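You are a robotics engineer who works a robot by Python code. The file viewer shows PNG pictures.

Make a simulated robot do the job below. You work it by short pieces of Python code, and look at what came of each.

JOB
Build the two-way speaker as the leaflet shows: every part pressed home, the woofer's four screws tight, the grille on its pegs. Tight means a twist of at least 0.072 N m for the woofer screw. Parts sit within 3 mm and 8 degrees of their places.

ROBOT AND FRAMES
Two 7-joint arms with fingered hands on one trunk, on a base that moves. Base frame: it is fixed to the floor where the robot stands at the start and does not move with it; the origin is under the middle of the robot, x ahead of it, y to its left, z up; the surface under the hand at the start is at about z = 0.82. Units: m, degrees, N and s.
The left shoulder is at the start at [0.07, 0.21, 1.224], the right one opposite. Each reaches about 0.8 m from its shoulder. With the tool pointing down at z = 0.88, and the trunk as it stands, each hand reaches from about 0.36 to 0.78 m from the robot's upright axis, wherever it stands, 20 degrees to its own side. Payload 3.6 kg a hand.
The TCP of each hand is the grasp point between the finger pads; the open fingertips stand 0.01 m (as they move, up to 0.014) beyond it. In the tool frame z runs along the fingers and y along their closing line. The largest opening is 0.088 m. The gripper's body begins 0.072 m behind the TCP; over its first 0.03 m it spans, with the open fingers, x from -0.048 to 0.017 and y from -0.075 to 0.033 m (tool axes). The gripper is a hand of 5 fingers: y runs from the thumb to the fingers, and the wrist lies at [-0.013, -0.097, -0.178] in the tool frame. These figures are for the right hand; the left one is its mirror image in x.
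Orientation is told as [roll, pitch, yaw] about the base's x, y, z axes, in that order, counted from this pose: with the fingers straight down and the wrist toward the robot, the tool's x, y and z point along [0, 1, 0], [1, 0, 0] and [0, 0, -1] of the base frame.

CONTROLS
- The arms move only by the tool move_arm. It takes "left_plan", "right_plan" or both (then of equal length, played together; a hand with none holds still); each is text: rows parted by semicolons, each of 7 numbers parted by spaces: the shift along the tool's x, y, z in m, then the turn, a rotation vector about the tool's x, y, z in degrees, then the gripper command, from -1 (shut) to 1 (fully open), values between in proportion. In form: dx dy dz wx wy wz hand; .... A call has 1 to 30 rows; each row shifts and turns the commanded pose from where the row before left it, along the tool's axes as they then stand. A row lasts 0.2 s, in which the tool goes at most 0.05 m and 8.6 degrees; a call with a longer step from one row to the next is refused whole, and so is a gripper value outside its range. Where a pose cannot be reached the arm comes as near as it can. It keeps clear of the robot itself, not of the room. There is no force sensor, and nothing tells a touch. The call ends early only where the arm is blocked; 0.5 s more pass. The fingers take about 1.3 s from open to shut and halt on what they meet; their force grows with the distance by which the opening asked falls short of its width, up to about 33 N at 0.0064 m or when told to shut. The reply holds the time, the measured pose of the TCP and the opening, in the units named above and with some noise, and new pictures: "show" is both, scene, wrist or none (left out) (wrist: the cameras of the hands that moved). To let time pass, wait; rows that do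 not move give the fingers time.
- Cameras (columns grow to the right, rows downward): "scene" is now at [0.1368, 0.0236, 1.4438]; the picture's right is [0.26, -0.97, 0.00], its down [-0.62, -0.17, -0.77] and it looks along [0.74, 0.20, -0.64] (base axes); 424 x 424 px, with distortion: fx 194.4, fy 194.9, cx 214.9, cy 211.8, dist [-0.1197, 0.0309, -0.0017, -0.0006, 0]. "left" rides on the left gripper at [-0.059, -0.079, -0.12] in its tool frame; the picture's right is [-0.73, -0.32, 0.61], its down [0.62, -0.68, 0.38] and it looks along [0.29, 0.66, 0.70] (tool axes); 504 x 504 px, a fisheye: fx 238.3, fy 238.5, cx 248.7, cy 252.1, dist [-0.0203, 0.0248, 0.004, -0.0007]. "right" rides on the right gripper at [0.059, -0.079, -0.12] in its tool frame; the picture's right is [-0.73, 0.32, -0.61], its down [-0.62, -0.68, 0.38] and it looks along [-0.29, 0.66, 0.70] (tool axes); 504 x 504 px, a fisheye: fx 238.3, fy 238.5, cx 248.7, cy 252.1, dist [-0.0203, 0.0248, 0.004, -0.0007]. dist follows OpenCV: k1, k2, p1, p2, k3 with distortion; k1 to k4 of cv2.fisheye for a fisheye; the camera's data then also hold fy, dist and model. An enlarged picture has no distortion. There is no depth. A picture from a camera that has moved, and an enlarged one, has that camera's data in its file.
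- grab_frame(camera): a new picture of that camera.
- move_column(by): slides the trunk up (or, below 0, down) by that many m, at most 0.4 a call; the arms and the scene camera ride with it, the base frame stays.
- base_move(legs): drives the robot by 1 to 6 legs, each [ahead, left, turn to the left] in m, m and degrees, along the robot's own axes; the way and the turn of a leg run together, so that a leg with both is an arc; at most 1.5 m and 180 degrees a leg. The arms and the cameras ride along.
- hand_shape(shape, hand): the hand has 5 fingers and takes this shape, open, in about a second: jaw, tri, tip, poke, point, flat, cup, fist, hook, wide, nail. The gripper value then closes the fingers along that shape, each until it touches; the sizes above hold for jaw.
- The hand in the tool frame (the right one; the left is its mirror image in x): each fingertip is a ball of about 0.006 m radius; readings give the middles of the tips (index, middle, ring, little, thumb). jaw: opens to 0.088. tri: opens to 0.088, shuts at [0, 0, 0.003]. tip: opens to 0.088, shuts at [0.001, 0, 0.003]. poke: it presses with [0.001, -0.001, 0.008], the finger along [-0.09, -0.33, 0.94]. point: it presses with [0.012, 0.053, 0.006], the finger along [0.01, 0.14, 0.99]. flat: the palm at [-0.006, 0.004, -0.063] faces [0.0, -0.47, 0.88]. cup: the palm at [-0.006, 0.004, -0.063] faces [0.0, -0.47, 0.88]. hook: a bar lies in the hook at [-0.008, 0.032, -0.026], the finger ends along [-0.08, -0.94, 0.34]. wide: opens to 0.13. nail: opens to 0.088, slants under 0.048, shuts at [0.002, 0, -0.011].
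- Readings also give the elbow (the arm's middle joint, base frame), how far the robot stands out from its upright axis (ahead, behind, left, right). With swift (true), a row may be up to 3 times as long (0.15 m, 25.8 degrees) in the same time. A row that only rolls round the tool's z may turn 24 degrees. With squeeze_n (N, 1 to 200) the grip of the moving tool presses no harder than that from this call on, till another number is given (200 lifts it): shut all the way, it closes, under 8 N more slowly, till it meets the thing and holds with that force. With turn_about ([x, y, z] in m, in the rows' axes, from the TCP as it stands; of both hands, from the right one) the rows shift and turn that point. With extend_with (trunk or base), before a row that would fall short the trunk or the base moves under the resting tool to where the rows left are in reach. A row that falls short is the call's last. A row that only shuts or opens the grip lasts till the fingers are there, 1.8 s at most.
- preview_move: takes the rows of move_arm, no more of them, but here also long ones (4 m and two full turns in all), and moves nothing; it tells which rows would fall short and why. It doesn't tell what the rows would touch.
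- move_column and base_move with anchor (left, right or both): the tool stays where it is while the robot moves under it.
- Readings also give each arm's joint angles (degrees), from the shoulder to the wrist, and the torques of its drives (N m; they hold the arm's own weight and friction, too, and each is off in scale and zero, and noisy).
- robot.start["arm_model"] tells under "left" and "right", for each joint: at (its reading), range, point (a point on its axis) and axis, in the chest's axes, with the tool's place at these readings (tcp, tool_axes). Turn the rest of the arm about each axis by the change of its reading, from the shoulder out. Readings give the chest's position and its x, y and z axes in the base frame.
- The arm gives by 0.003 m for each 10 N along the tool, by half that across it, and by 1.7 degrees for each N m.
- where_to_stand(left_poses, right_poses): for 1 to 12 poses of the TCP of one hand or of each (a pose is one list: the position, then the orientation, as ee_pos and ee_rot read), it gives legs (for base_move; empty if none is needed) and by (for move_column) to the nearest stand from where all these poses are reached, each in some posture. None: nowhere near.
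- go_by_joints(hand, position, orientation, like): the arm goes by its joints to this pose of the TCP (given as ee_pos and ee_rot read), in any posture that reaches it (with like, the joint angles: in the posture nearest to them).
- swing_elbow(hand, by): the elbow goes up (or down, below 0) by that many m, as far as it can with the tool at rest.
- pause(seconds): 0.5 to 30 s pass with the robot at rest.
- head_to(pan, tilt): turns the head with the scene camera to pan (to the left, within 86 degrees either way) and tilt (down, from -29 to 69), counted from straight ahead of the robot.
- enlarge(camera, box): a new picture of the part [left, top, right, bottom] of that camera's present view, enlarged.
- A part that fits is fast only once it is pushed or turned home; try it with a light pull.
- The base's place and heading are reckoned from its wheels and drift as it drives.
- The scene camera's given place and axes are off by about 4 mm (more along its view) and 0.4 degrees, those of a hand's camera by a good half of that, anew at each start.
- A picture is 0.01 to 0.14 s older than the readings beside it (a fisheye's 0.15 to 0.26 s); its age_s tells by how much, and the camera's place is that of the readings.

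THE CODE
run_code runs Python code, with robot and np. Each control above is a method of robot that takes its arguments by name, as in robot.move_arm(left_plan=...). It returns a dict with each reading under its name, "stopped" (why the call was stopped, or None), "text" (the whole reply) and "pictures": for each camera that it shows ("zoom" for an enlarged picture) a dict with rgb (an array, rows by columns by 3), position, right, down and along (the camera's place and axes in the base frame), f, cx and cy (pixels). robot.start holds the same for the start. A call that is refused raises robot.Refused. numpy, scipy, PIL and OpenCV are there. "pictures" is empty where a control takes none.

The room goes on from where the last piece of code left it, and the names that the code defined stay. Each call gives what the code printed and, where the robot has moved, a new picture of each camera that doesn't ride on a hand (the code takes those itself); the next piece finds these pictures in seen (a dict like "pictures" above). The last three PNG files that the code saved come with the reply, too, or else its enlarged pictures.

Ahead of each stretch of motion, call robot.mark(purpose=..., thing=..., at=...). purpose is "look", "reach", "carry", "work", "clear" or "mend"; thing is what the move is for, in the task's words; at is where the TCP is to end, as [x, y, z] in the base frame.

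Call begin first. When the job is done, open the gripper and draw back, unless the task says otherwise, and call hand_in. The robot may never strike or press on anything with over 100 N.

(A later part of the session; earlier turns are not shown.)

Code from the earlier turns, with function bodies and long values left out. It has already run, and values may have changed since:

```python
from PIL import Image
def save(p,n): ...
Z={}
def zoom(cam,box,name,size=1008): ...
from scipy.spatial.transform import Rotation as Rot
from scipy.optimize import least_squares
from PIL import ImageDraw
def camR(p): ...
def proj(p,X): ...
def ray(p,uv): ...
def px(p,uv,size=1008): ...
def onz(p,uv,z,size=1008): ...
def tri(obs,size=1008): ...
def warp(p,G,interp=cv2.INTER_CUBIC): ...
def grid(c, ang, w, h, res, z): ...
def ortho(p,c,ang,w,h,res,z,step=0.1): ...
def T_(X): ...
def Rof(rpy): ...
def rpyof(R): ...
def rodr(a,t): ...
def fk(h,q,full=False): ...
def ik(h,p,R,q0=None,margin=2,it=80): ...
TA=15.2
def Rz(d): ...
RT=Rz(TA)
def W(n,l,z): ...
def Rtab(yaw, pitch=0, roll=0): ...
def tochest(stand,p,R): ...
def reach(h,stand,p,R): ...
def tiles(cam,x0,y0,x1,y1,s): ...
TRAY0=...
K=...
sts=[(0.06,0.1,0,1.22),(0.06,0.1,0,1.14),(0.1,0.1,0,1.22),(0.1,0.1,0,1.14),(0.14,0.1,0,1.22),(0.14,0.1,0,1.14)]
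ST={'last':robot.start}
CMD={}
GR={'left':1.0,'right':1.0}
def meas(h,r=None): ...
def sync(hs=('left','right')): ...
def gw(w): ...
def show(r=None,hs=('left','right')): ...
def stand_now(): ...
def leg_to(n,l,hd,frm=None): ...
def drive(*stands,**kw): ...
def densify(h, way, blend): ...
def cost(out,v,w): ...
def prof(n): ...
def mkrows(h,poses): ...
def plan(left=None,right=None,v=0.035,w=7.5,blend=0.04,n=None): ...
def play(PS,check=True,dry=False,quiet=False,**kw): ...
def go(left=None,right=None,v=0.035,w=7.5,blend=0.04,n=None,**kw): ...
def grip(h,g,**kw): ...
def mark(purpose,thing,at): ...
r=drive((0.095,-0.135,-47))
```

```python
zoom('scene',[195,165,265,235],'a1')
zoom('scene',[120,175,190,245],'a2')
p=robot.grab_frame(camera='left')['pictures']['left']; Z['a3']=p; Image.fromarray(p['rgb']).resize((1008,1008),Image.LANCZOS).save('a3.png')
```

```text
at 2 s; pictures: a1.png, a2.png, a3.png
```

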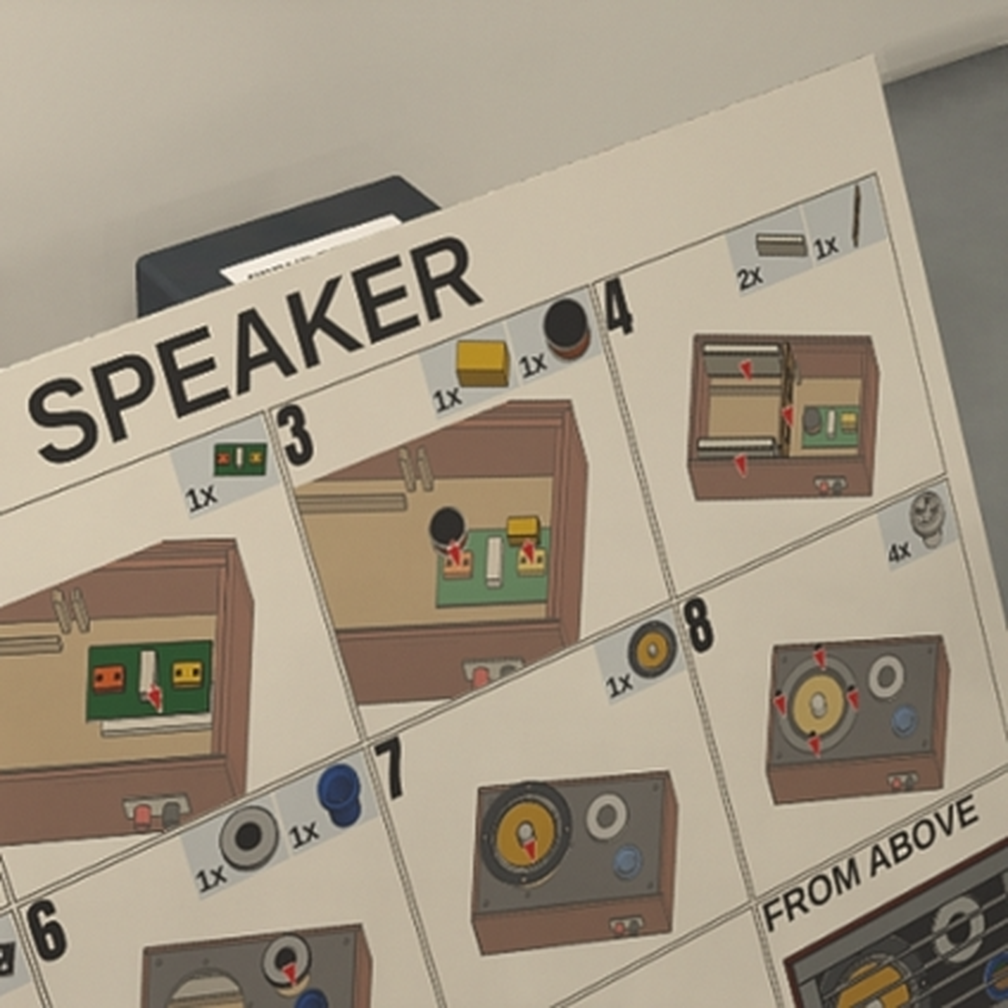

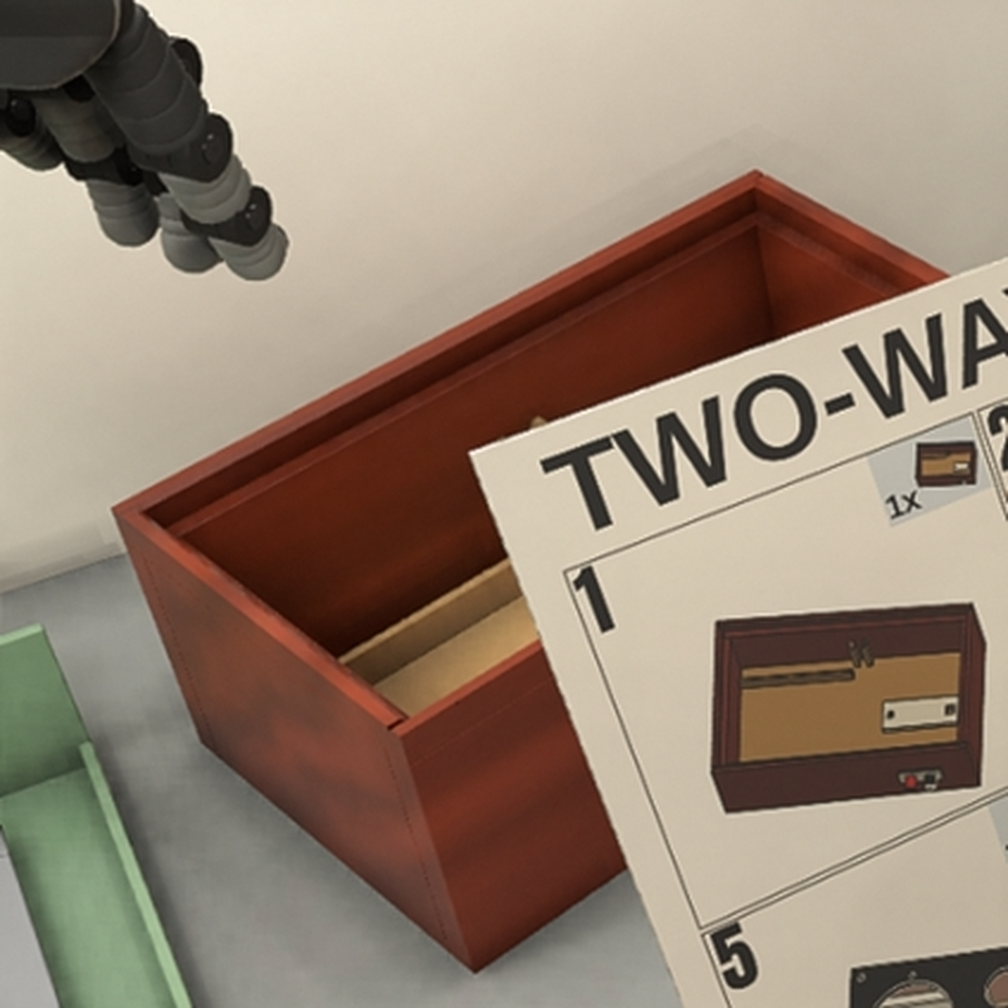

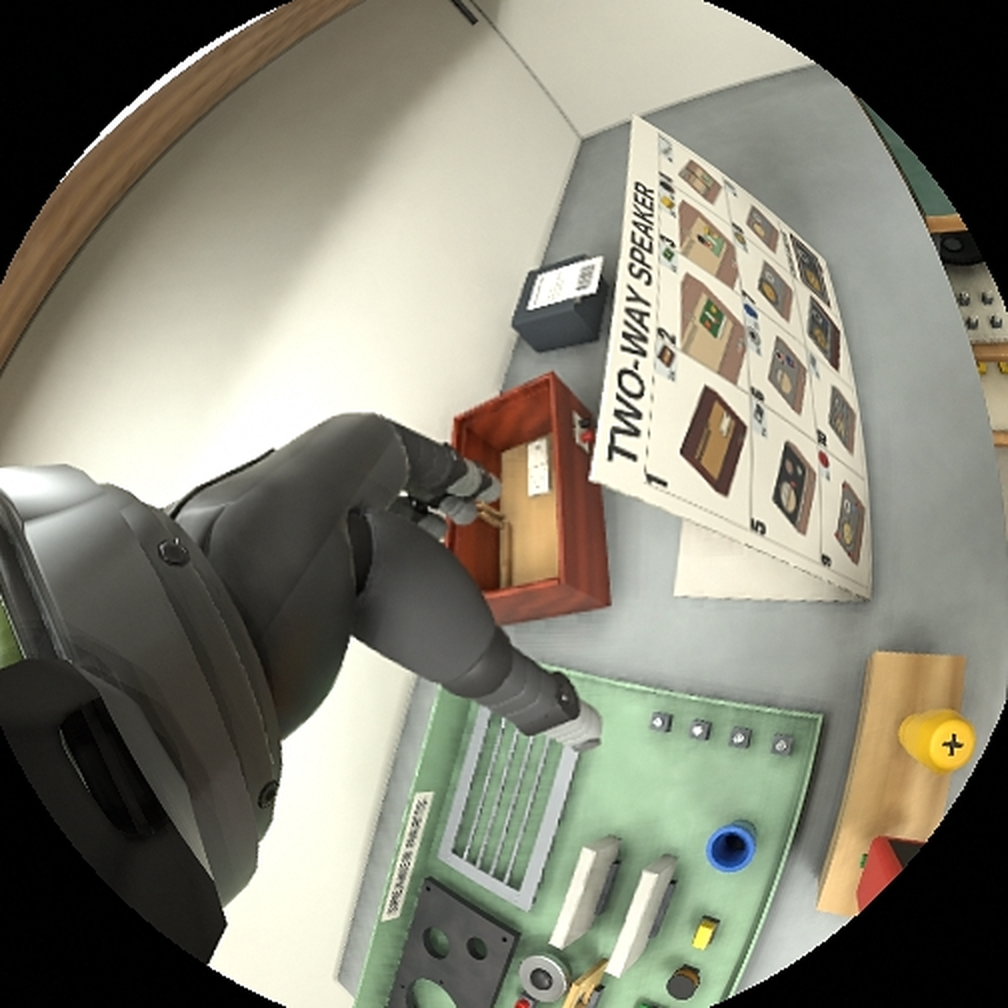

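```python
zoom('left',[200,178,340,318],'a4')
zoom('left',[310,340,410,440],'a5')
p=robot.grab_frame(camera='right')['pictures']['right']; Z['a6']=p; Image.fromarray(p['rgb']).resize((1008,1008),Image.LANCZOS).save('a6.png')
for uv in [(113,510),(402,735),(756,171)]: print(T_(onz(Z['a2'],uv,0.912)))
for uv in [(203,744),(475,973)]: print(T_(onz(Z['a2'],uv,0.817)))
```

```text
[ 0.9566 -0.2206  0.912 ]
[ 0.81  -0.269  0.912]
[ 1.0375 -0.4651  0.912 ]
[ 0.9484 -0.2206  0.817 ]
[ 0.8038 -0.2678  0.817 ]
at 2 s; pictures: a4.png, a5.png, a6.png
```

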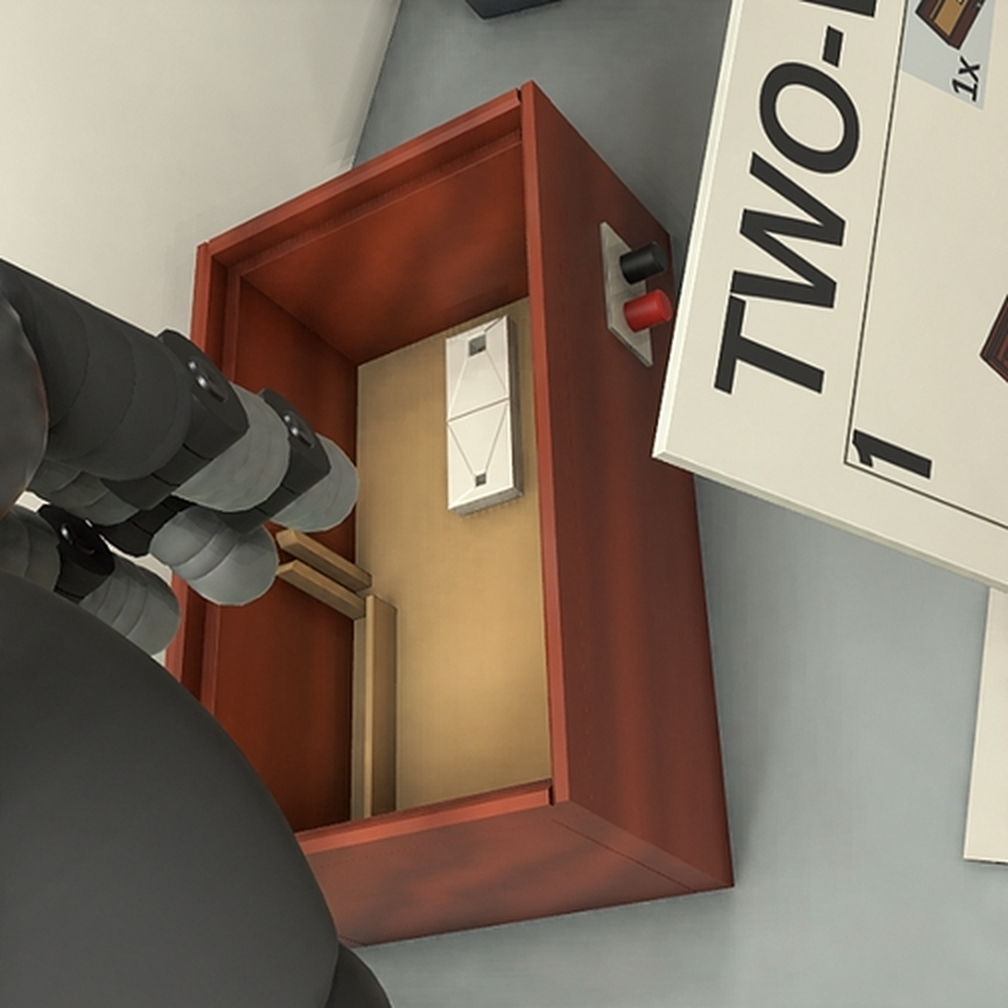

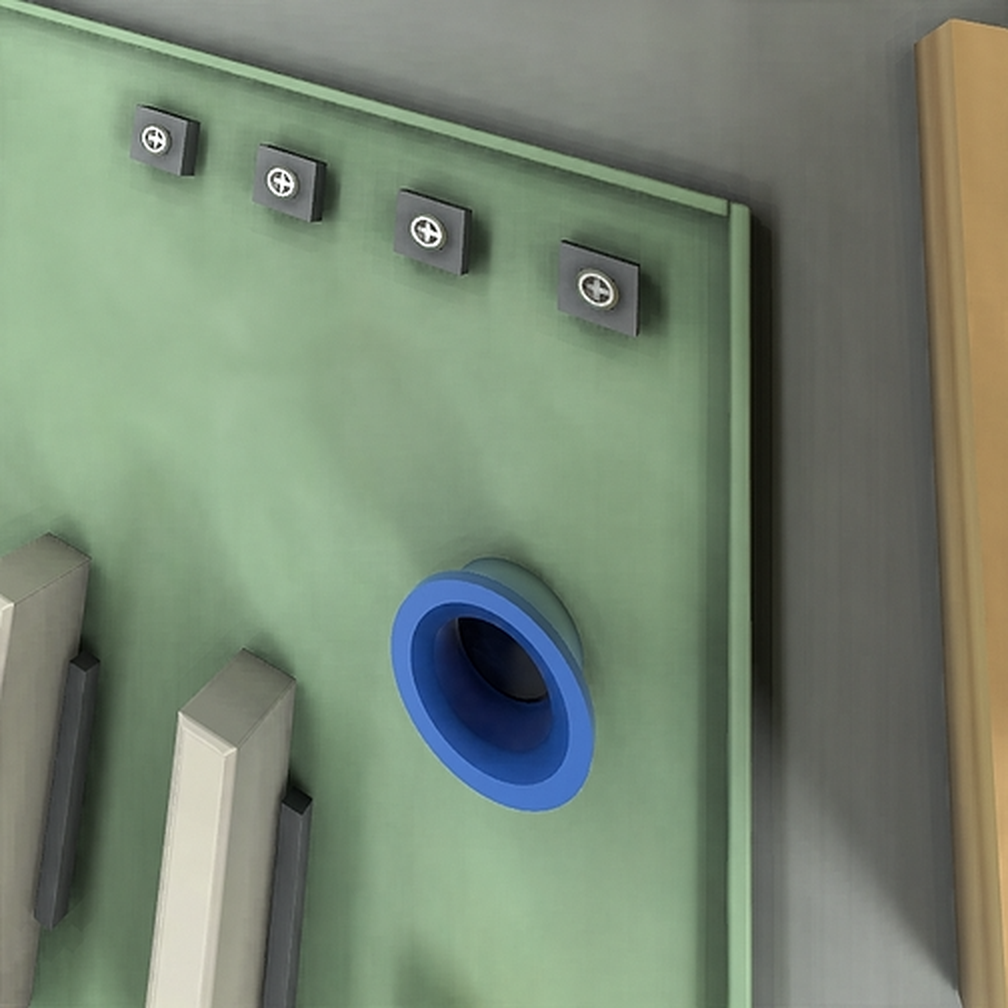

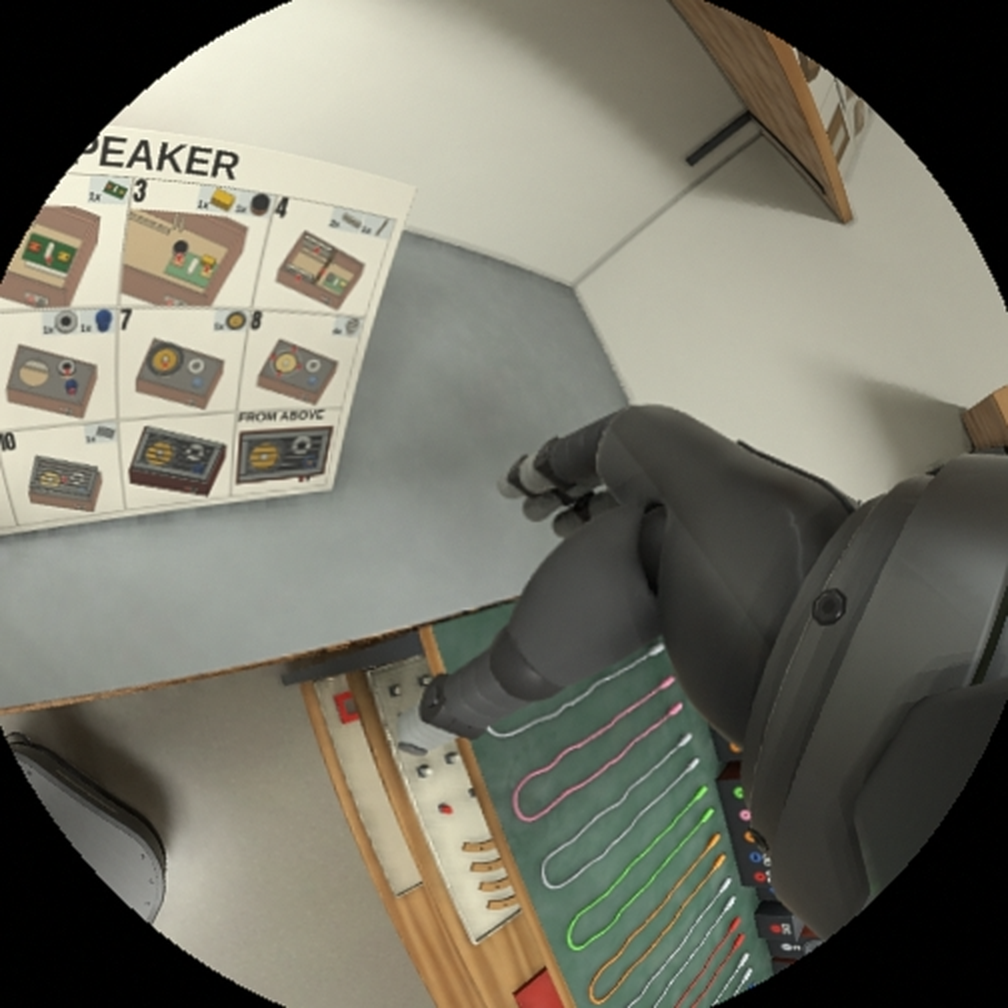

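```python
def fitbox(x):
    n,l,yaw,Lc,Wc,H=x; R=Rz(TA+yaw); c=W(n,l,0.817); res=[]
    for p,uv,pt,wt in [(Z['a4'],(568,800),(-1,1,1),1),(Z['a4'],(533,82),(-1,-1,1),1),(Z['a4'],(197,246),(1,-1,1),1),(Z['a4'],(733,886),(-1,1,0),1),(Z['a4'],(355,945),(1,1,0),.5)]:
        X=c+R@(np.array(pt)*[Wc/2,Lc/2,H]); res+=list(wt*(proj(p,X)-px(p,uv)))
    return res
s=least_squares(fitbox,[0.9,-0.37,18,0.25,0.15,0.095]); print(s.x,np.round(s.fun,2))
n,l,yaw,Lc,Wc,H=s.x
def cabA(X): return Rz(-yaw)@(T_(X)-[n,l,0.817])
for nm,uv,z in [('mount',(449,512),0.02),('mount',(515,488),0.02),('mount',(507,315),0.02),('mount',(445,339),0.02),('hole',(480,479),0.018),('hole',(478,344),0.018),('floor corner',(358,366),0.01),('lip in',(553,780),H),('lip in',(522,97),H),('lip out',(553,803),H)]:
    print(nm,cabA(onz(Z['a4'],uv,0.817+z)))
print('leaflet corner',T_(tri([(Z['a4'],(654,456)),(Z['a2'],(470,452))])[0]))
print('wall',T_(onz(Z['a4'],(355,165),0.817)),T_(onz(Z['a4'],(398,20),0.817)))
gA=W(n,l,0)+Rz(TA+yaw)@np.array([-0.002,Lc/2-0.005,0]); print(T_(gA))
```

```text
[ 0.8976 -0.3615 18.3796  0.2468  0.1473  0.1002] [-0.44 -0.72 -0.64 -0.02  1.39  0.16  0.91  0.33 -2.12  0.96]
mount [ 0.0145 -0.0248  0.02  ]
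mount [-0.0139 -0.0256  0.02  ]
mount [-0.0132 -0.1017  0.02  ]
mount [ 0.0153 -0.1022  0.02  ]
hole [ 0.002  -0.0356  0.018 ]
hole [ 0.0014 -0.0954  0.018 ]
floor corner [ 0.0655 -0.1148  0.01  ]
lip in [-0.0698  0.1176  0.1002]
lip in [-0.0697 -0.119   0.1002]
lip out [-0.0694  0.1238  0.1002]
leaflet corner [ 0.6735 -0.2844  1.0963]
wall [ 1.045  -0.5612  0.817 ] [ 1.0464 -0.6416  0.817 ]
[ 0.8584 -0.2498  0.    ]
at 2 s; pictures: none, as the robot has not moved
```

```python
RgA=Rtab(-71.6,16)
mark('reach','cabinet',W(0.858,-0.25,0.87))
go(left=[(W(0.80,-0.21,1.10),Rtab(-62,10),0.5),(W(0.858,-0.25,1.0),RgA,gw(0.05)),(W(0.858,-0.25,0.945),RgA,gw(0.05))])
def full(cam,name,size=1008):
    p=robot.grab_frame(camera=cam)['pictures'][cam]; Z[name]=p; Image.fromarray(p['rgb']).resize((size,size),Image.LANCZOS).save(name+'.png'); return p
full('left','b1'); zoom('scene',[105,165,195,255],'b2');
```

```text
left T [ 0.8561 -0.2503  0.9483] err mm [-1.9 -0.3  3.3] deg [-0.2  0.   0.1] w 0.0495 q [ 42  59 -34  60 103 -49 -51] elb [0.57 0.04 1.11]
at 6 s; pictures: scene, b1.png, b2.png
```

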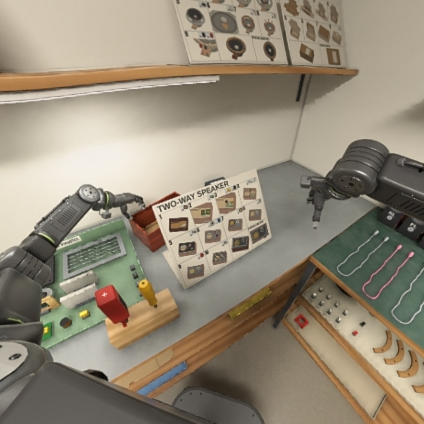

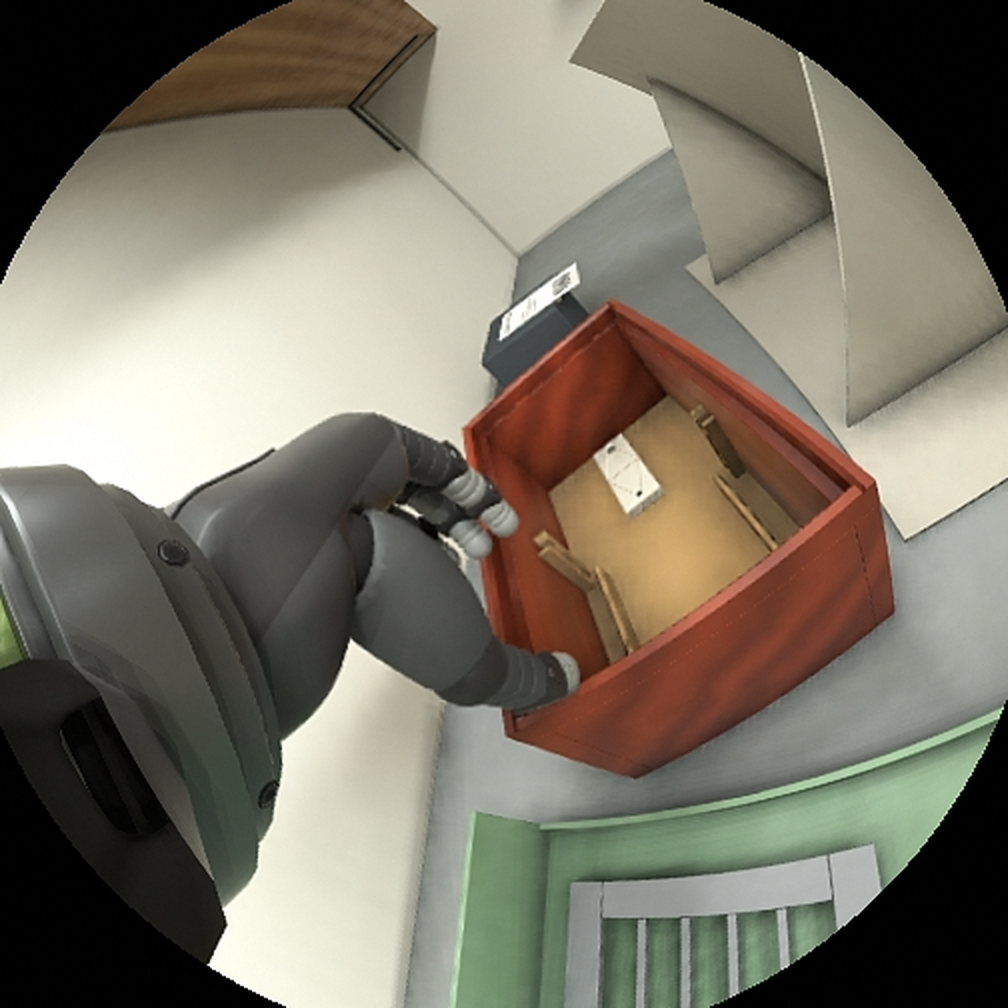

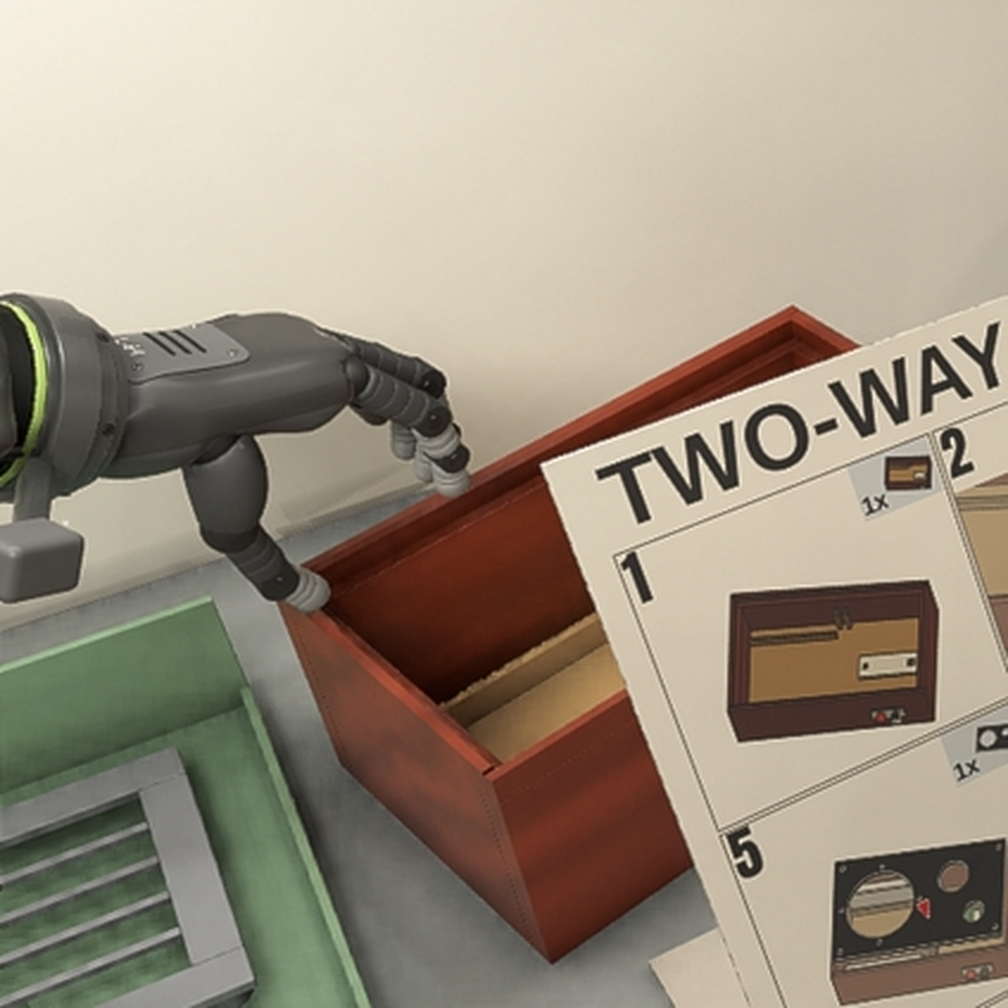

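```python
def fitbox(x):
    n,l,yaw,Lc,Wc,H,z0=x; R=Rz(TA+yaw); c=W(n,l,z0); res=[]
    for p,uv,pt,wt in [(Z['a4'],(568,800),(-1,1,1),1),(Z['a4'],(533,82),(-1,-1,1),1),(Z['a4'],(197,246),(1,-1,1),1),(Z['a4'],(733,886),(-1,1,0),1),
       (Z['b1'],(877,481),(-1,1,1),2),(Z['b1'],(611,300),(-1,-1,1),2),(Z['b1'],(463,428),(1,-1,1),2),(Z['b1'],(506,737),(1,1,1),2),(Z['b1'],(893,612),(-1,1,0),2),(Z['b1'],(636,778),(1,1,0),2)]:
        X=c+R@(np.array(pt)*[Wc/2,Lc/2,H]); res+=list(wt*(proj(p,X)-px(p,uv)))
    return res
s=least_squares(fitbox,[0.9,-0.37,18,0.25,0.15,0.095,0.817]); print(s.x,np.round(s.fun,2))
n,l,yaw,Lc,Wc,H,z0=s.x
print(T_(W(n,l,0)+Rz(TA+yaw)@np.array([-0.002,Lc/2-0.005,0])))
r=ST['last']; print(r['text'])
pv=robot.preview_move(left_plan='0 0 0 0 0 0 %.3f'%GR['left']); F=np.array(pv['left fingertips at the last pose, as now bent (base frame)'])
ft=np.array(r['left_fingertips']); p,R=meas('left'); print((F-(p+ft@R.T)).mean(0)@RT*1000,(F-(CMD['left'][0]+ft@CMD['left'][1].T)).mean(0)@RT*1000)
```

```text
[ 0.8471 -0.3384 19.9427  0.2378  0.1195  0.0763  0.864 ] [ 34.61  40.82  15.44  11.69  30.96   6.54  21.31  31.19 -28.72 -10.5  -38.14   1.69 -17.58  -8.15  -3.72  -2.2  -15.73 -14.26  -8.12  -0.83]
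[ 0.8064 -0.232   0.    ]
time_s: 5.8
left_ee_pos: [0.8918, -0.0171, 0.9483]
left_ee_rot: [-0.1, -16.2, -56.3]
left_width: 0.0495
left_shape: jaw
left_fingertips: [[-0.0048, 0.0311, 0.0032], [0.0092, 0.0315, 0.003], [0.023, 0.0323, 0.0], [0.0359, 0.033, -0.0102], [0.0004, -0.0319, 0.0021]]
left_joint angles: [42.3, 58.6, -33.9, 59.5, 102.7, -48.6, -51.2]
left_joint torques: [9.86, 8.84, 5.22, 2.2, 0.44, 0.42, 0.07]
left_elbow: [0.54, 0.187, 1.1116]
right_ee_pos: [0.5393, -0.4999, 1.1257]
right_ee_rot: [-0.1, 0.0, -31.2]
right_width: 0.0875
right_shape: jaw
right_fingertips: [[0.0044, 0.049, 0.0028], [-0.0088, 0.0504, 0.0033], [-0.023, 0.0499, 0.0006], [-0.0358, 0.0484, -0.0163], [-0.0008, -0.0503, 0.0014]]
right_joint angles: [100.2, 41.1, -88.0, 106.6, 66.0, -81.0, 67.1]
right_joint torques: [12.85, -0.41, 5.87, -1.03, -0.46, 0.2, 0.01]
right_elbow: [0.1925, -0.6009, 1.2698]
left joints allow a turn about the tool's z of: [30.0, -20.0]
trunk travel left (down, up): [-0.759, 0.181]
robot x, y, heading: [0.1255, -0.107, -31.1]
stands out: [0.664, 0.267, 0.603, 0.452]
chest position: [0.1273, -0.1056, 1.2241]
chest axes: [[0.8563, -0.5164, -0.0029], [0.5164, 0.8563, -0.001], [0.003, -0.0007, 1.0]]
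head pan, tilt: [15.1, 39.7]
[ 0.7651  1.955  -1.6002] [-1.097   1.6772  1.7425]
at 6 s; pictures: scene
```

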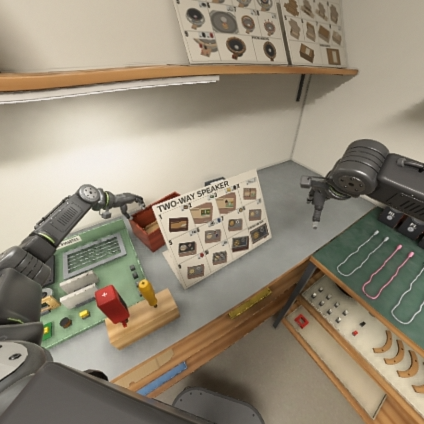

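```python
print({k:v for k,v in Z['b1'].items() if k!='rgb'})
print({k:v for k,v in Z['a4'].items() if k!='rgb'})
print(p+R@np.array([-0.059,-0.079,-0.12]))
print({k:v for k,v in robot.grab_frame(camera='left')['pictures']['left'].items() if k!='rgb'})
```

```text
{'position': array([0.7833, 0.0409, 1.0412]), 'right': array([-0.6826, -0.2862, -0.6725]), 'down': array([ 0.2144,  0.8013, -0.5586]), 'along': array([ 0.6987, -0.5254, -0.4855]), 'f': 238.3, 'cx': 248.7, 'cy': 252.1, 'fy': 238.5, 'dist': array([-0.0203,  0.0248,  0.004 , -0.0007]), 'model': 'fisheye', 'age_s': 0.168}
{'position': array([ 0.5984, -0.0487,  1.2616]), 'right': array([-0.6525, -0.4559, -0.6054]), 'down': array([-0.2639,  0.8855, -0.3825]), 'along': array([ 0.7104, -0.0897, -0.6981]), 'f': 787.4, 'cx': 171.4, 'cy': 267.6, 'age_s': 0.159}
[0.7822 0.0413 1.0416]
{'position': array([0.7833, 0.0409, 1.0412]), 'right': array([-0.6826, -0.2862, -0.6725]), 'down': array([ 0.2144,  0.8013, -0.5586]), 'along': array([ 0.6987, -0.5254, -0.4855]), 'f': 238.3, 'cx': 248.7, 'cy': 252.1, 'fy': 238.5, 'dist': array([-0.0203,  0.0248,  0.004 , -0.0007]), 'model': 'fisheye', 'age_s': 0.168}
at 6 s; pictures: none, as the robot has not moved
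```

```python
def overlay(p,name,lines=(),pts=(),size=1008,col=(0,255,0)):
    im=Image.fromarray(p['rgb']).resize((size,size),Image.LANCZOS); d=ImageDraw.Draw(im); s=size/p['rgb'].shape[0]
    for Lx in lines:
        Lx=np.array(Lx); Q=np.concatenate([np.linspace(a,b,12) for a,b in zip(Lx[:-1],Lx[1:])]); uv=(proj(p,Q)+.5)*s-.5; d.line([tuple(x) for x in uv],fill=col)
    for X in pts:
        u,v=(proj(p,X)+.5)*s-.5; d.line([(u-7,v),(u+7,v)],fill=(255,0,255)); d.line([(u,v-7),(u,v+7)],fill=(255,0,255))
    im.save(name+'.png')
def boxlines(c,R,sz):
    V=lambda a,b,k:c+R@(np.array([a*sz[0]/2,b*sz[1]/2,k*sz[2]]))
    L=[[V(-1,-1,k),V(-1,1,k),V(1,1,k),V(1,-1,k),V(-1,-1,k)] for k in (0,1)]
    return L+[[V(a,b,0),V(a,b,1)] for a in(-1,1) for b in(-1,1)]
BL=boxlines(W(0.8976,-0.3615,0.817),Rz(TA+18.38),(0.1473,0.2468,0.1002))
overlay(Z['b1'],'ov',BL,[p+R@f for f in ft]); overlay(Z['b2'],'ov2',BL,[p+R@f for f in ft])
```

```text
at 6 s; pictures: ov.png, ov2.png
```

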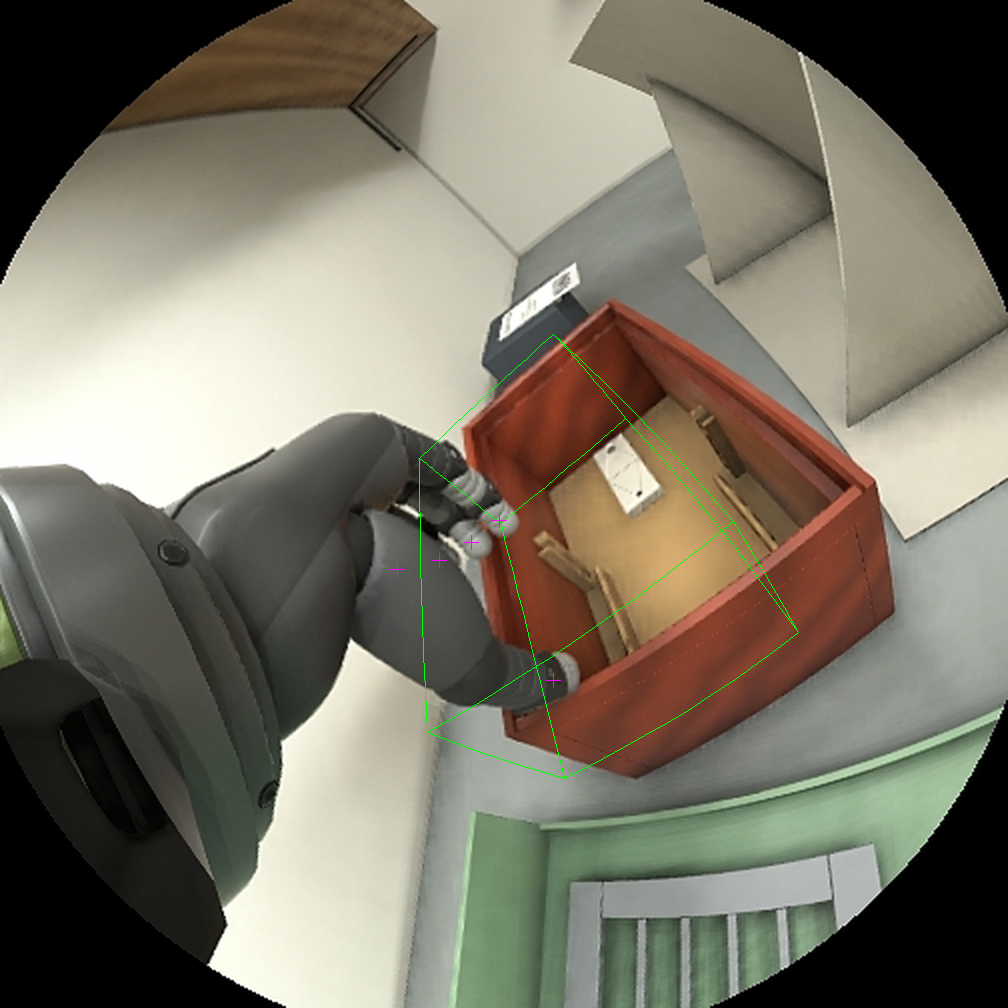

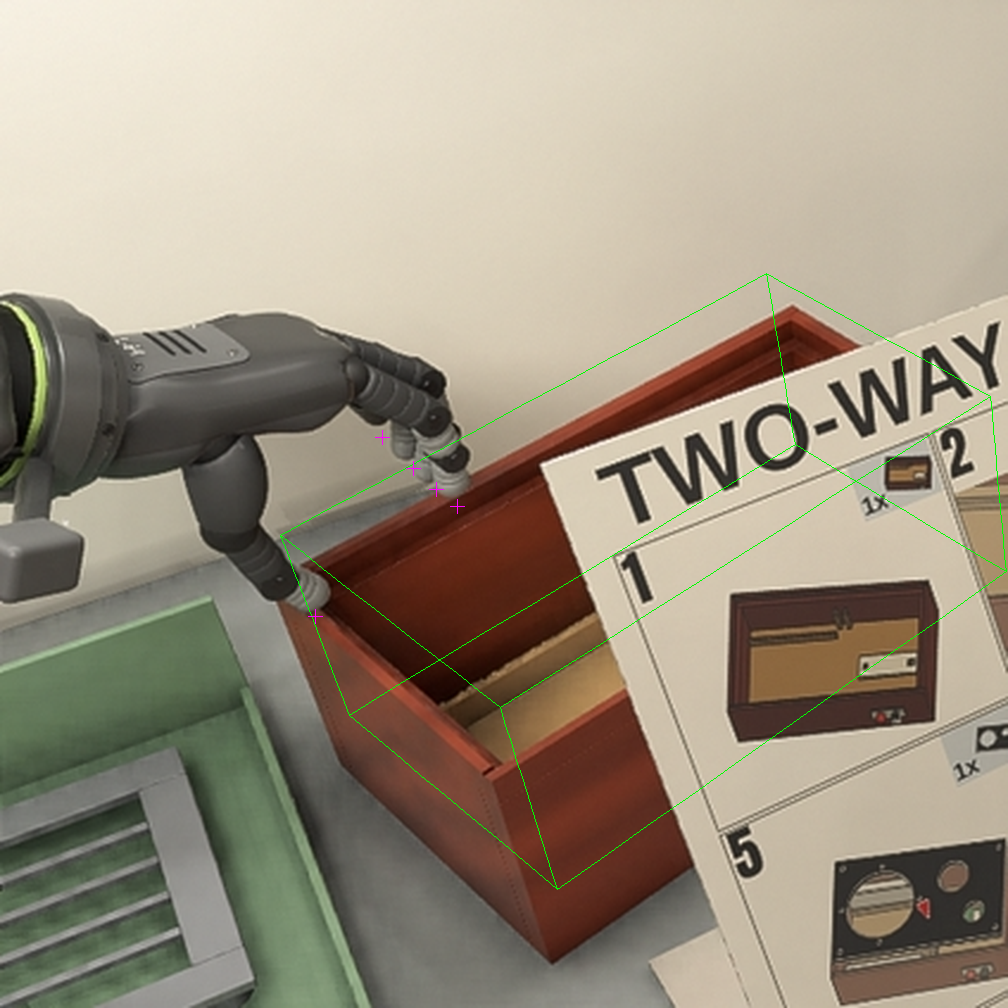

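```python
def fitbox(x):
    n,l,yaw,Lc,Wc,H=x; R=Rz(TA+yaw); c=W(n,l,0.818); res=[]
    for p,uv,pt,wt in [(Z['b1'],(877,481),(-1,1,1),2),(Z['b1'],(611,300),(-1,-1,1),2),(Z['b1'],(463,428),(1,-1,1),2),(Z['b1'],(506,737),(1,1,1),2),(Z['b1'],(893,612),(-1,1,0),2),(Z['b1'],(636,778),(1,1,0),2)]:
        X=c+R@(np.array(pt)*[Wc/2,Lc/2,H]); res+=list(wt*(proj(p,X)-px(p,uv)))
    return res
s=least_squares(fitbox,[0.9,-0.37,18,0.25,0.15,0.095]); print(s.x,np.round(s.fun,2))
n,l,yaw,Lc,Wc,H=s.x
print(T_(W(n,l,0)+Rz(TA+yaw)@np.array([-0.002,Lc/2-0.005,0])))
for uv in [(905,540),(686,268)]: print('leaflet foot',T_(onz(Z['b1'],uv,0.819)))
for uv in [(540,826),(1000,714)]: print('tray side',T_(onz(Z['b1'],uv,0.829)))
for uv in [(571,882),(875,845)]: print('grille',T_(onz(Z['b1'],uv,0.835)))
print('earlier grille',T_(onz(Z['a3'],(440,860),0.835)),T_(onz(Z['a3'],(529,908),0.835)),'foot',T_(onz(Z['a3'],(675,596),0.819)))
```

```text
[ 0.8482 -0.3563 16.821   0.2507  0.1488  0.0983] [-2.08  0.17  0.38 -1.38  0.09  0.3   0.83 -0.27  1.88 -0.29 -0.34  1.57]
[ 0.8115 -0.2417  0.    ]
leaflet foot [ 0.7216 -0.2893  0.819 ]
leaflet foot [ 0.7467 -0.7074  0.819 ]
tray side [ 0.9342 -0.1919  0.829 ]
tray side [ 0.7157 -0.1954  0.829 ]
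grille [ 0.9082 -0.1615  0.835 ]
grille [ 0.7739 -0.1634  0.835 ]
earlier grille [0.8993 0.0749 0.835 ] [0.7706 0.0659 0.835 ] foot [ 0.7218 -0.2871  0.819 ]
at 6 s; pictures: none, as the robot has not moved
```

```python
RgA=Rtab(-73.2,16)
mark('reach','cabinet',W(0.8125,-0.242,0.87))
go(left=[(W(0.8125,-0.242,0.94),RgA),(W(0.8125,-0.242,0.87),RgA)],v=0.025,blend=0.015)
full('left','b1'); zoom('scene',[105,175,195,265],'b2')
TQ0=np.array(ST['last']['left_joint torques'])
```

```text
left T [ 0.8106 -0.2418  0.8739] err mm [-1.9  0.2  3.9] deg [-0.1 -0.   0.1] w 0.0495 q [ 28  60 -33  67 109 -38 -56] elb [0.55 0.07 1.09]
at 8 s; pictures: scene, b1.png, b2.png
```

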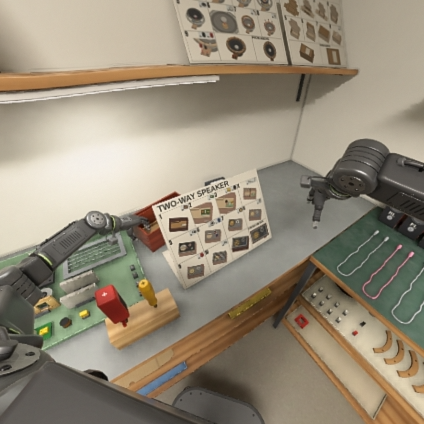

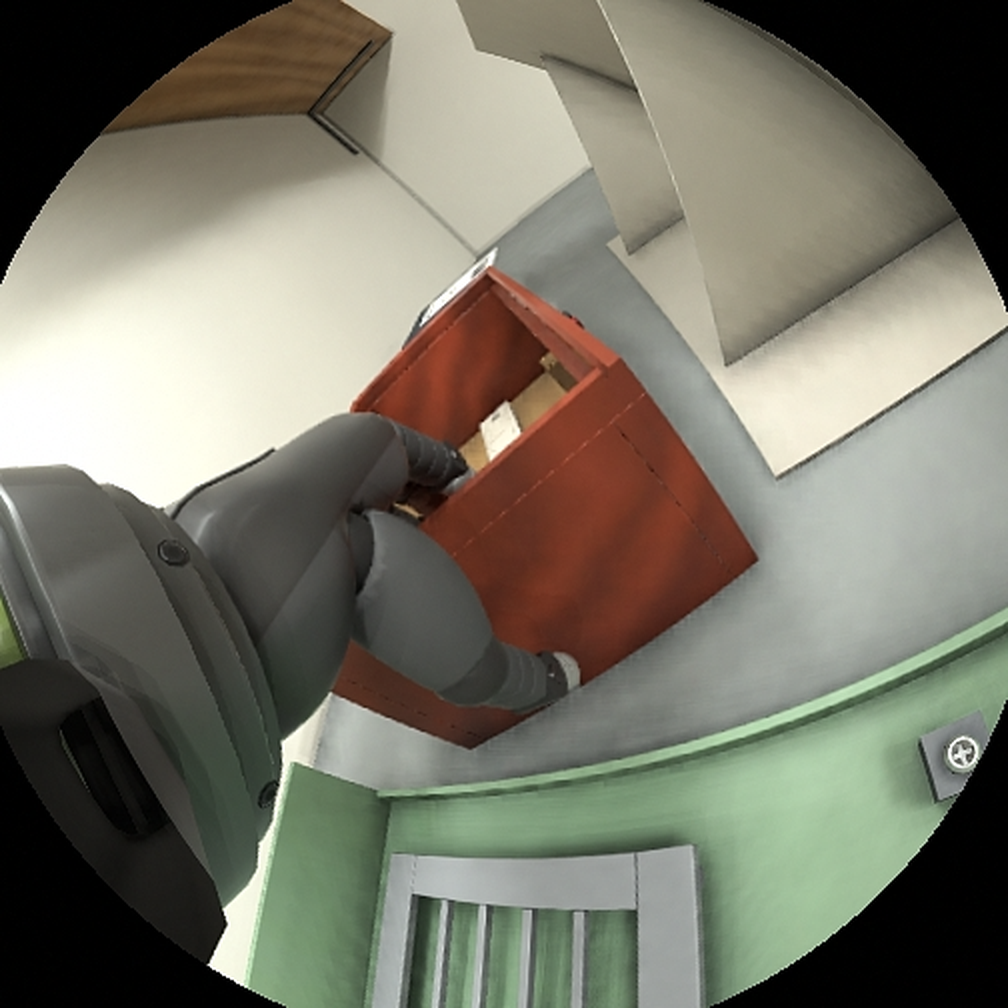

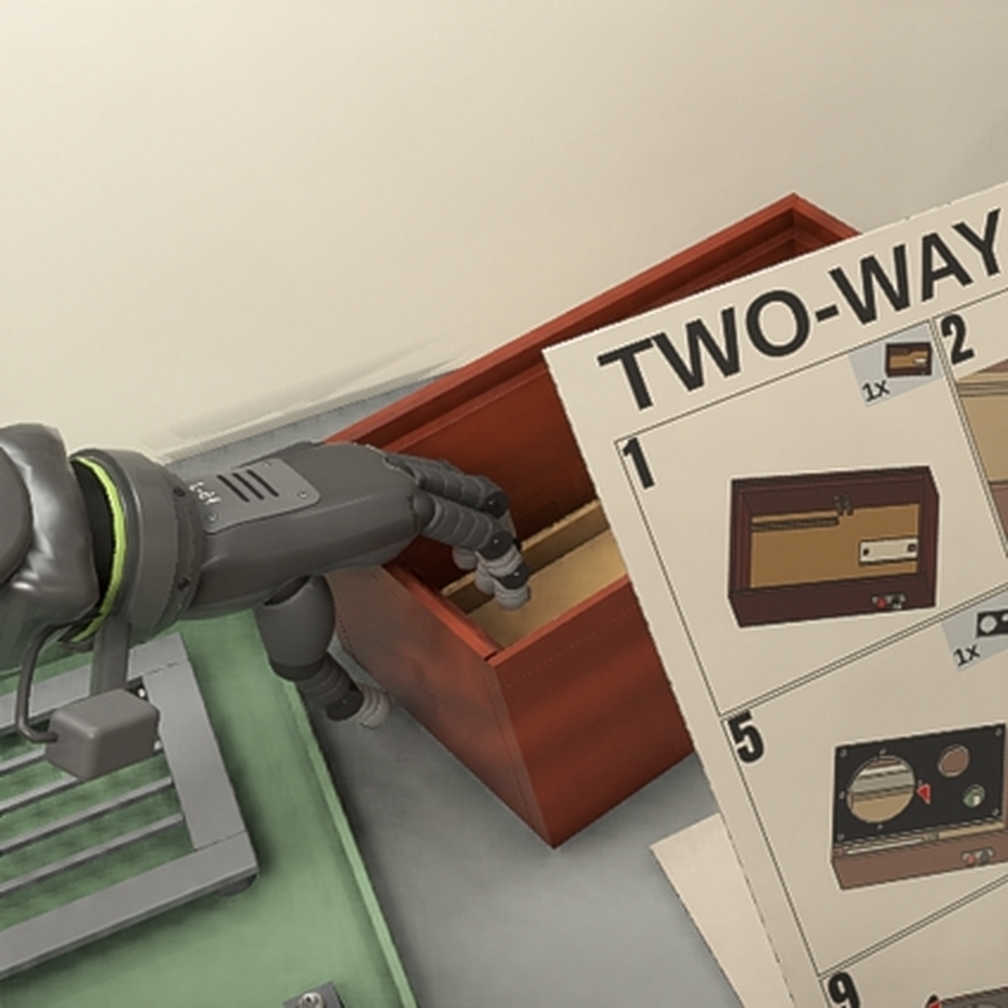

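```python
def resync(h,rot=True):
    p,R=meas(h); CMD[h]=(p,R if rot else CMD[h][1])
resync('left',False)
grip('left',-1)
print(ST['last']['left_fingertips'])
mark('carry','cabinet',W(0.482,0.29,0.872))
go(left=[(CMD['left'][0]+[0,0,0.035],)],v=0.012)
print(ST['last']['left_fingertips'],np.array(ST['last']['left_joint torques'])-TQ0)
full('left','b1'); zoom('scene',[105,175,195,265],'b2');
```

```text
left T [ 0.8105 -0.2429  0.8722] err mm [-0.1 -1.1 -1.7] deg [ 0.1 -0.1 -0.2] w 0.0047 q [ 28  60 -33  67 109 -38 -56] elb [0.55 0.07 1.09]
[[-0.0053, 0.0051, 0.0026], [0.0124, 0.005, 0.0025], [0.0224, 0.0065, 0.0015], [0.037, 0.0089, -0.0097], [-0.0003, -0.0141, 0.0016]]
left T [ 0.8111 -0.2405  0.9061] err mm [ 0.6  1.3 -2.8] deg [ 1.2  0.7 -0.1] w 0.0018 q [ 31  64 -34  72 106 -41 -49] elb [0.55 0.08 1.1 ]
[[-0.0053, 0.0051, 0.0026], [0.0121, 0.004, 0.0029], [0.0232, 0.0043, -0.0005], [0.0358, 0.0068, -0.0096], [-0.0012, -0.0144, 0.0019]] [6.72 2.83 5.29 1.59 1.05 1.51 0.  ]
at 11 s; pictures: scene, b1.png, b2.png
```

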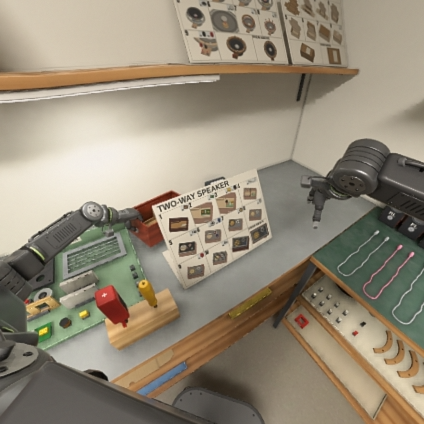

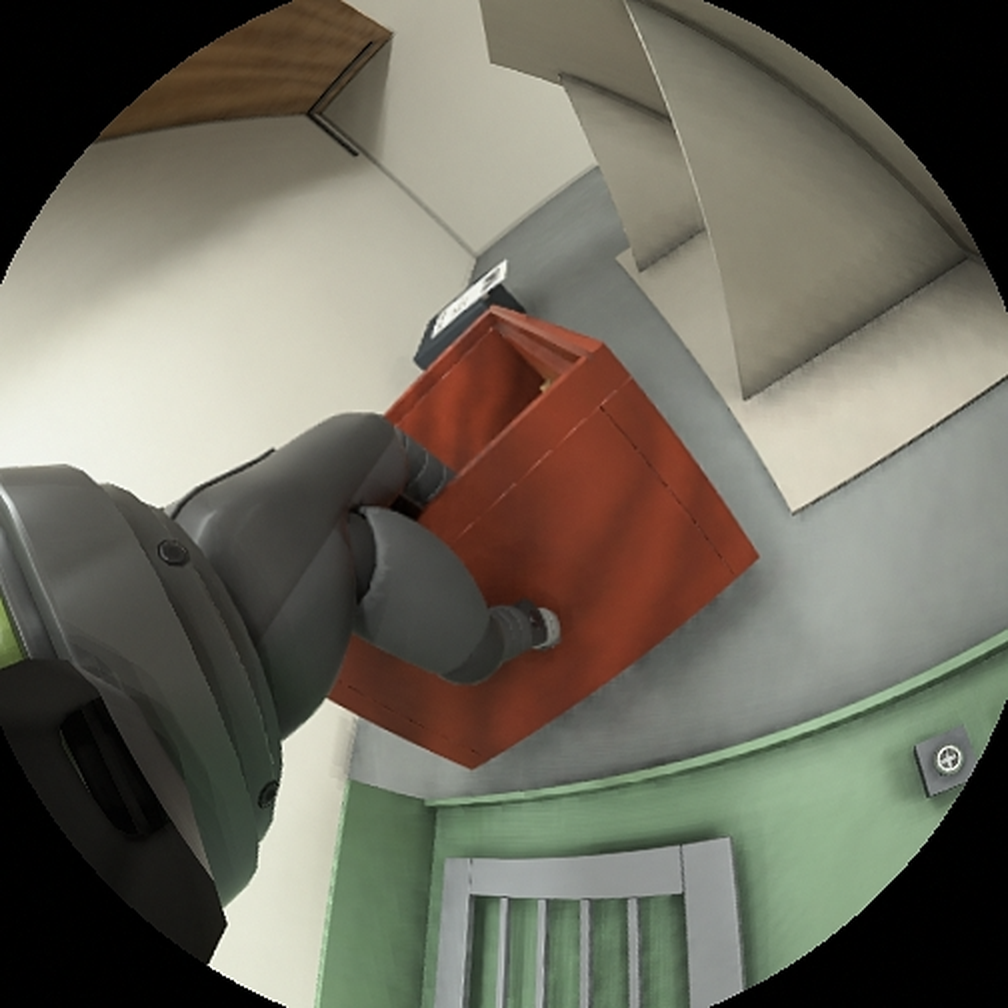

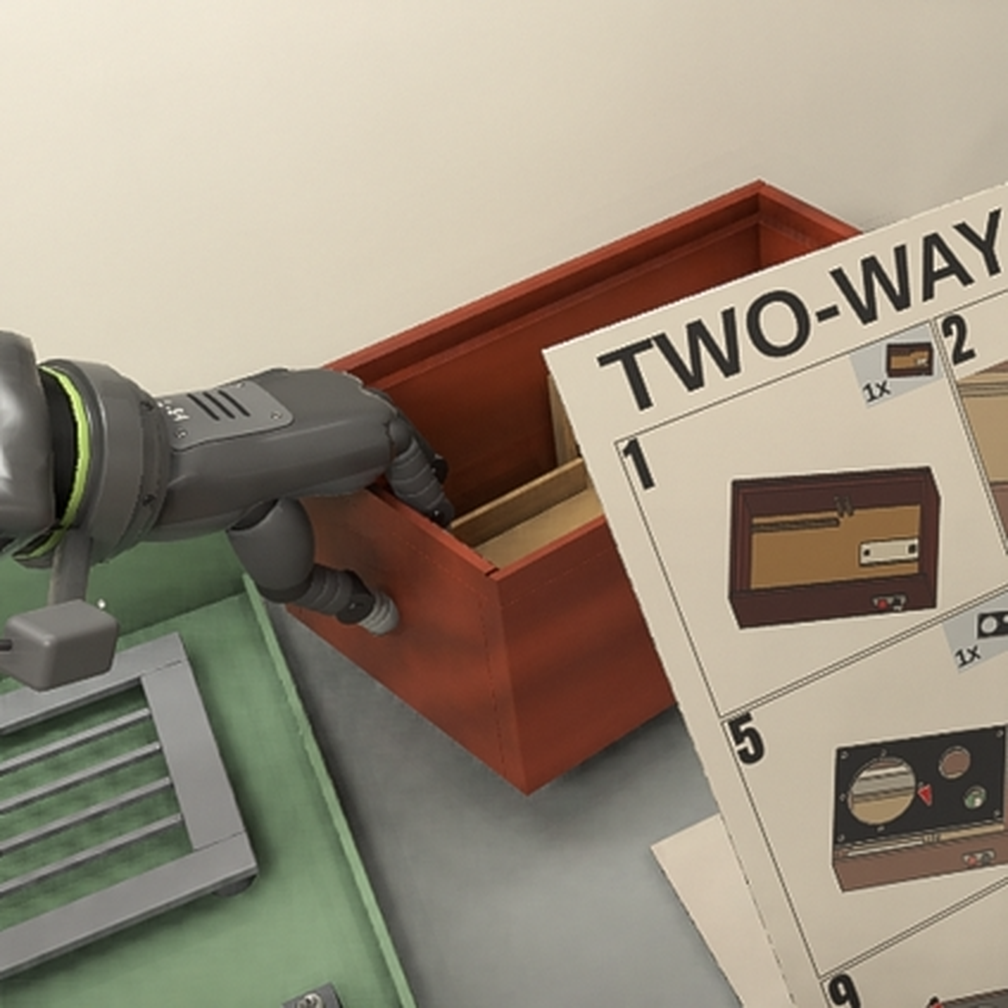

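```python
CS=np.array([0.149,0.2505,0.098])
def fitpose(obs,p0,R0_,size=1008):
    def f(x):
        R=Rot.from_rotvec(x[3:]).as_matrix()@R0_
        return np.concatenate([proj(p,x[:3]+R@np.array(pt))-px(p,uv,size) for p,uv,pt in obs])
    s=least_squares(f,np.r_[p0,0,0,0]); return s.x[:3],Rot.from_rotvec(s.x[3:]).as_matrix()@R0_,s.fun
def cc(a,b,k): return np.array([a*CS[0]/2,b*CS[1]/2,k*CS[2]])
def rep(c,R): print('centre',T_(c),'rpy',Rot.from_matrix(RT.T@R).as_euler('xyz',degrees=True).round(2),'bottom z',[round((c+R@cc(a,b,0))[2],4) for a,b in[(-1,1),(1,1),(-1,-1),(1,-1)]])
c,Rc,f=fitpose([(Z['b1'],(606,346),cc(-1,1,1)),(Z['b1'],(494,306),cc(-1,-1,1)),(Z['b1'],(760,557),cc(-1,1,0)),(Z['b1'],(471,769),cc(1,1,0))],W(0.85,-0.36,0.83),Rz(TA+17)); rep(c,Rc); print(f)
go(left=[(CMD['left'][0]+[0,0,0.04],)],v=0.012)
print(ST['last']['left_fingertips'],np.array(ST['last']['left_joint torques'])-TQ0)
full('left','b1'); zoom('scene',[105,165,195,255],'b2');
```

```text
centre [ 0.8553 -0.3447  0.8326] rpy [ 7.76 -0.1  20.92] bottom z [np.float64(0.8494), np.float64(0.8497), np.float64(0.8156), np.float64(0.8158)]
[ 0.0617 -0.1093  0.1725 -0.1527 -0.3957  0.0155  0.1915  0.2578]
left T [ 0.8112 -0.2393  0.9463] err mm [ 0.7  2.5 -2.6] deg [0.3 0.2 0.2] w 0.0018 q [ 32  68 -34  76 106 -41 -44] elb [0.56 0.09 1.13]
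[[-0.0053, 0.0051, 0.0026], [0.0114, 0.0014, 0.002], [0.0237, 0.0016, -0.0002], [0.0367, 0.0043, -0.0104], [-0.0013, -0.0162, 0.0022]] [ 7.24  3.01  7.18  1.76  1.27  1.93 -0.14]
at 13 s; pictures: scene, b1.png, b2.png
```

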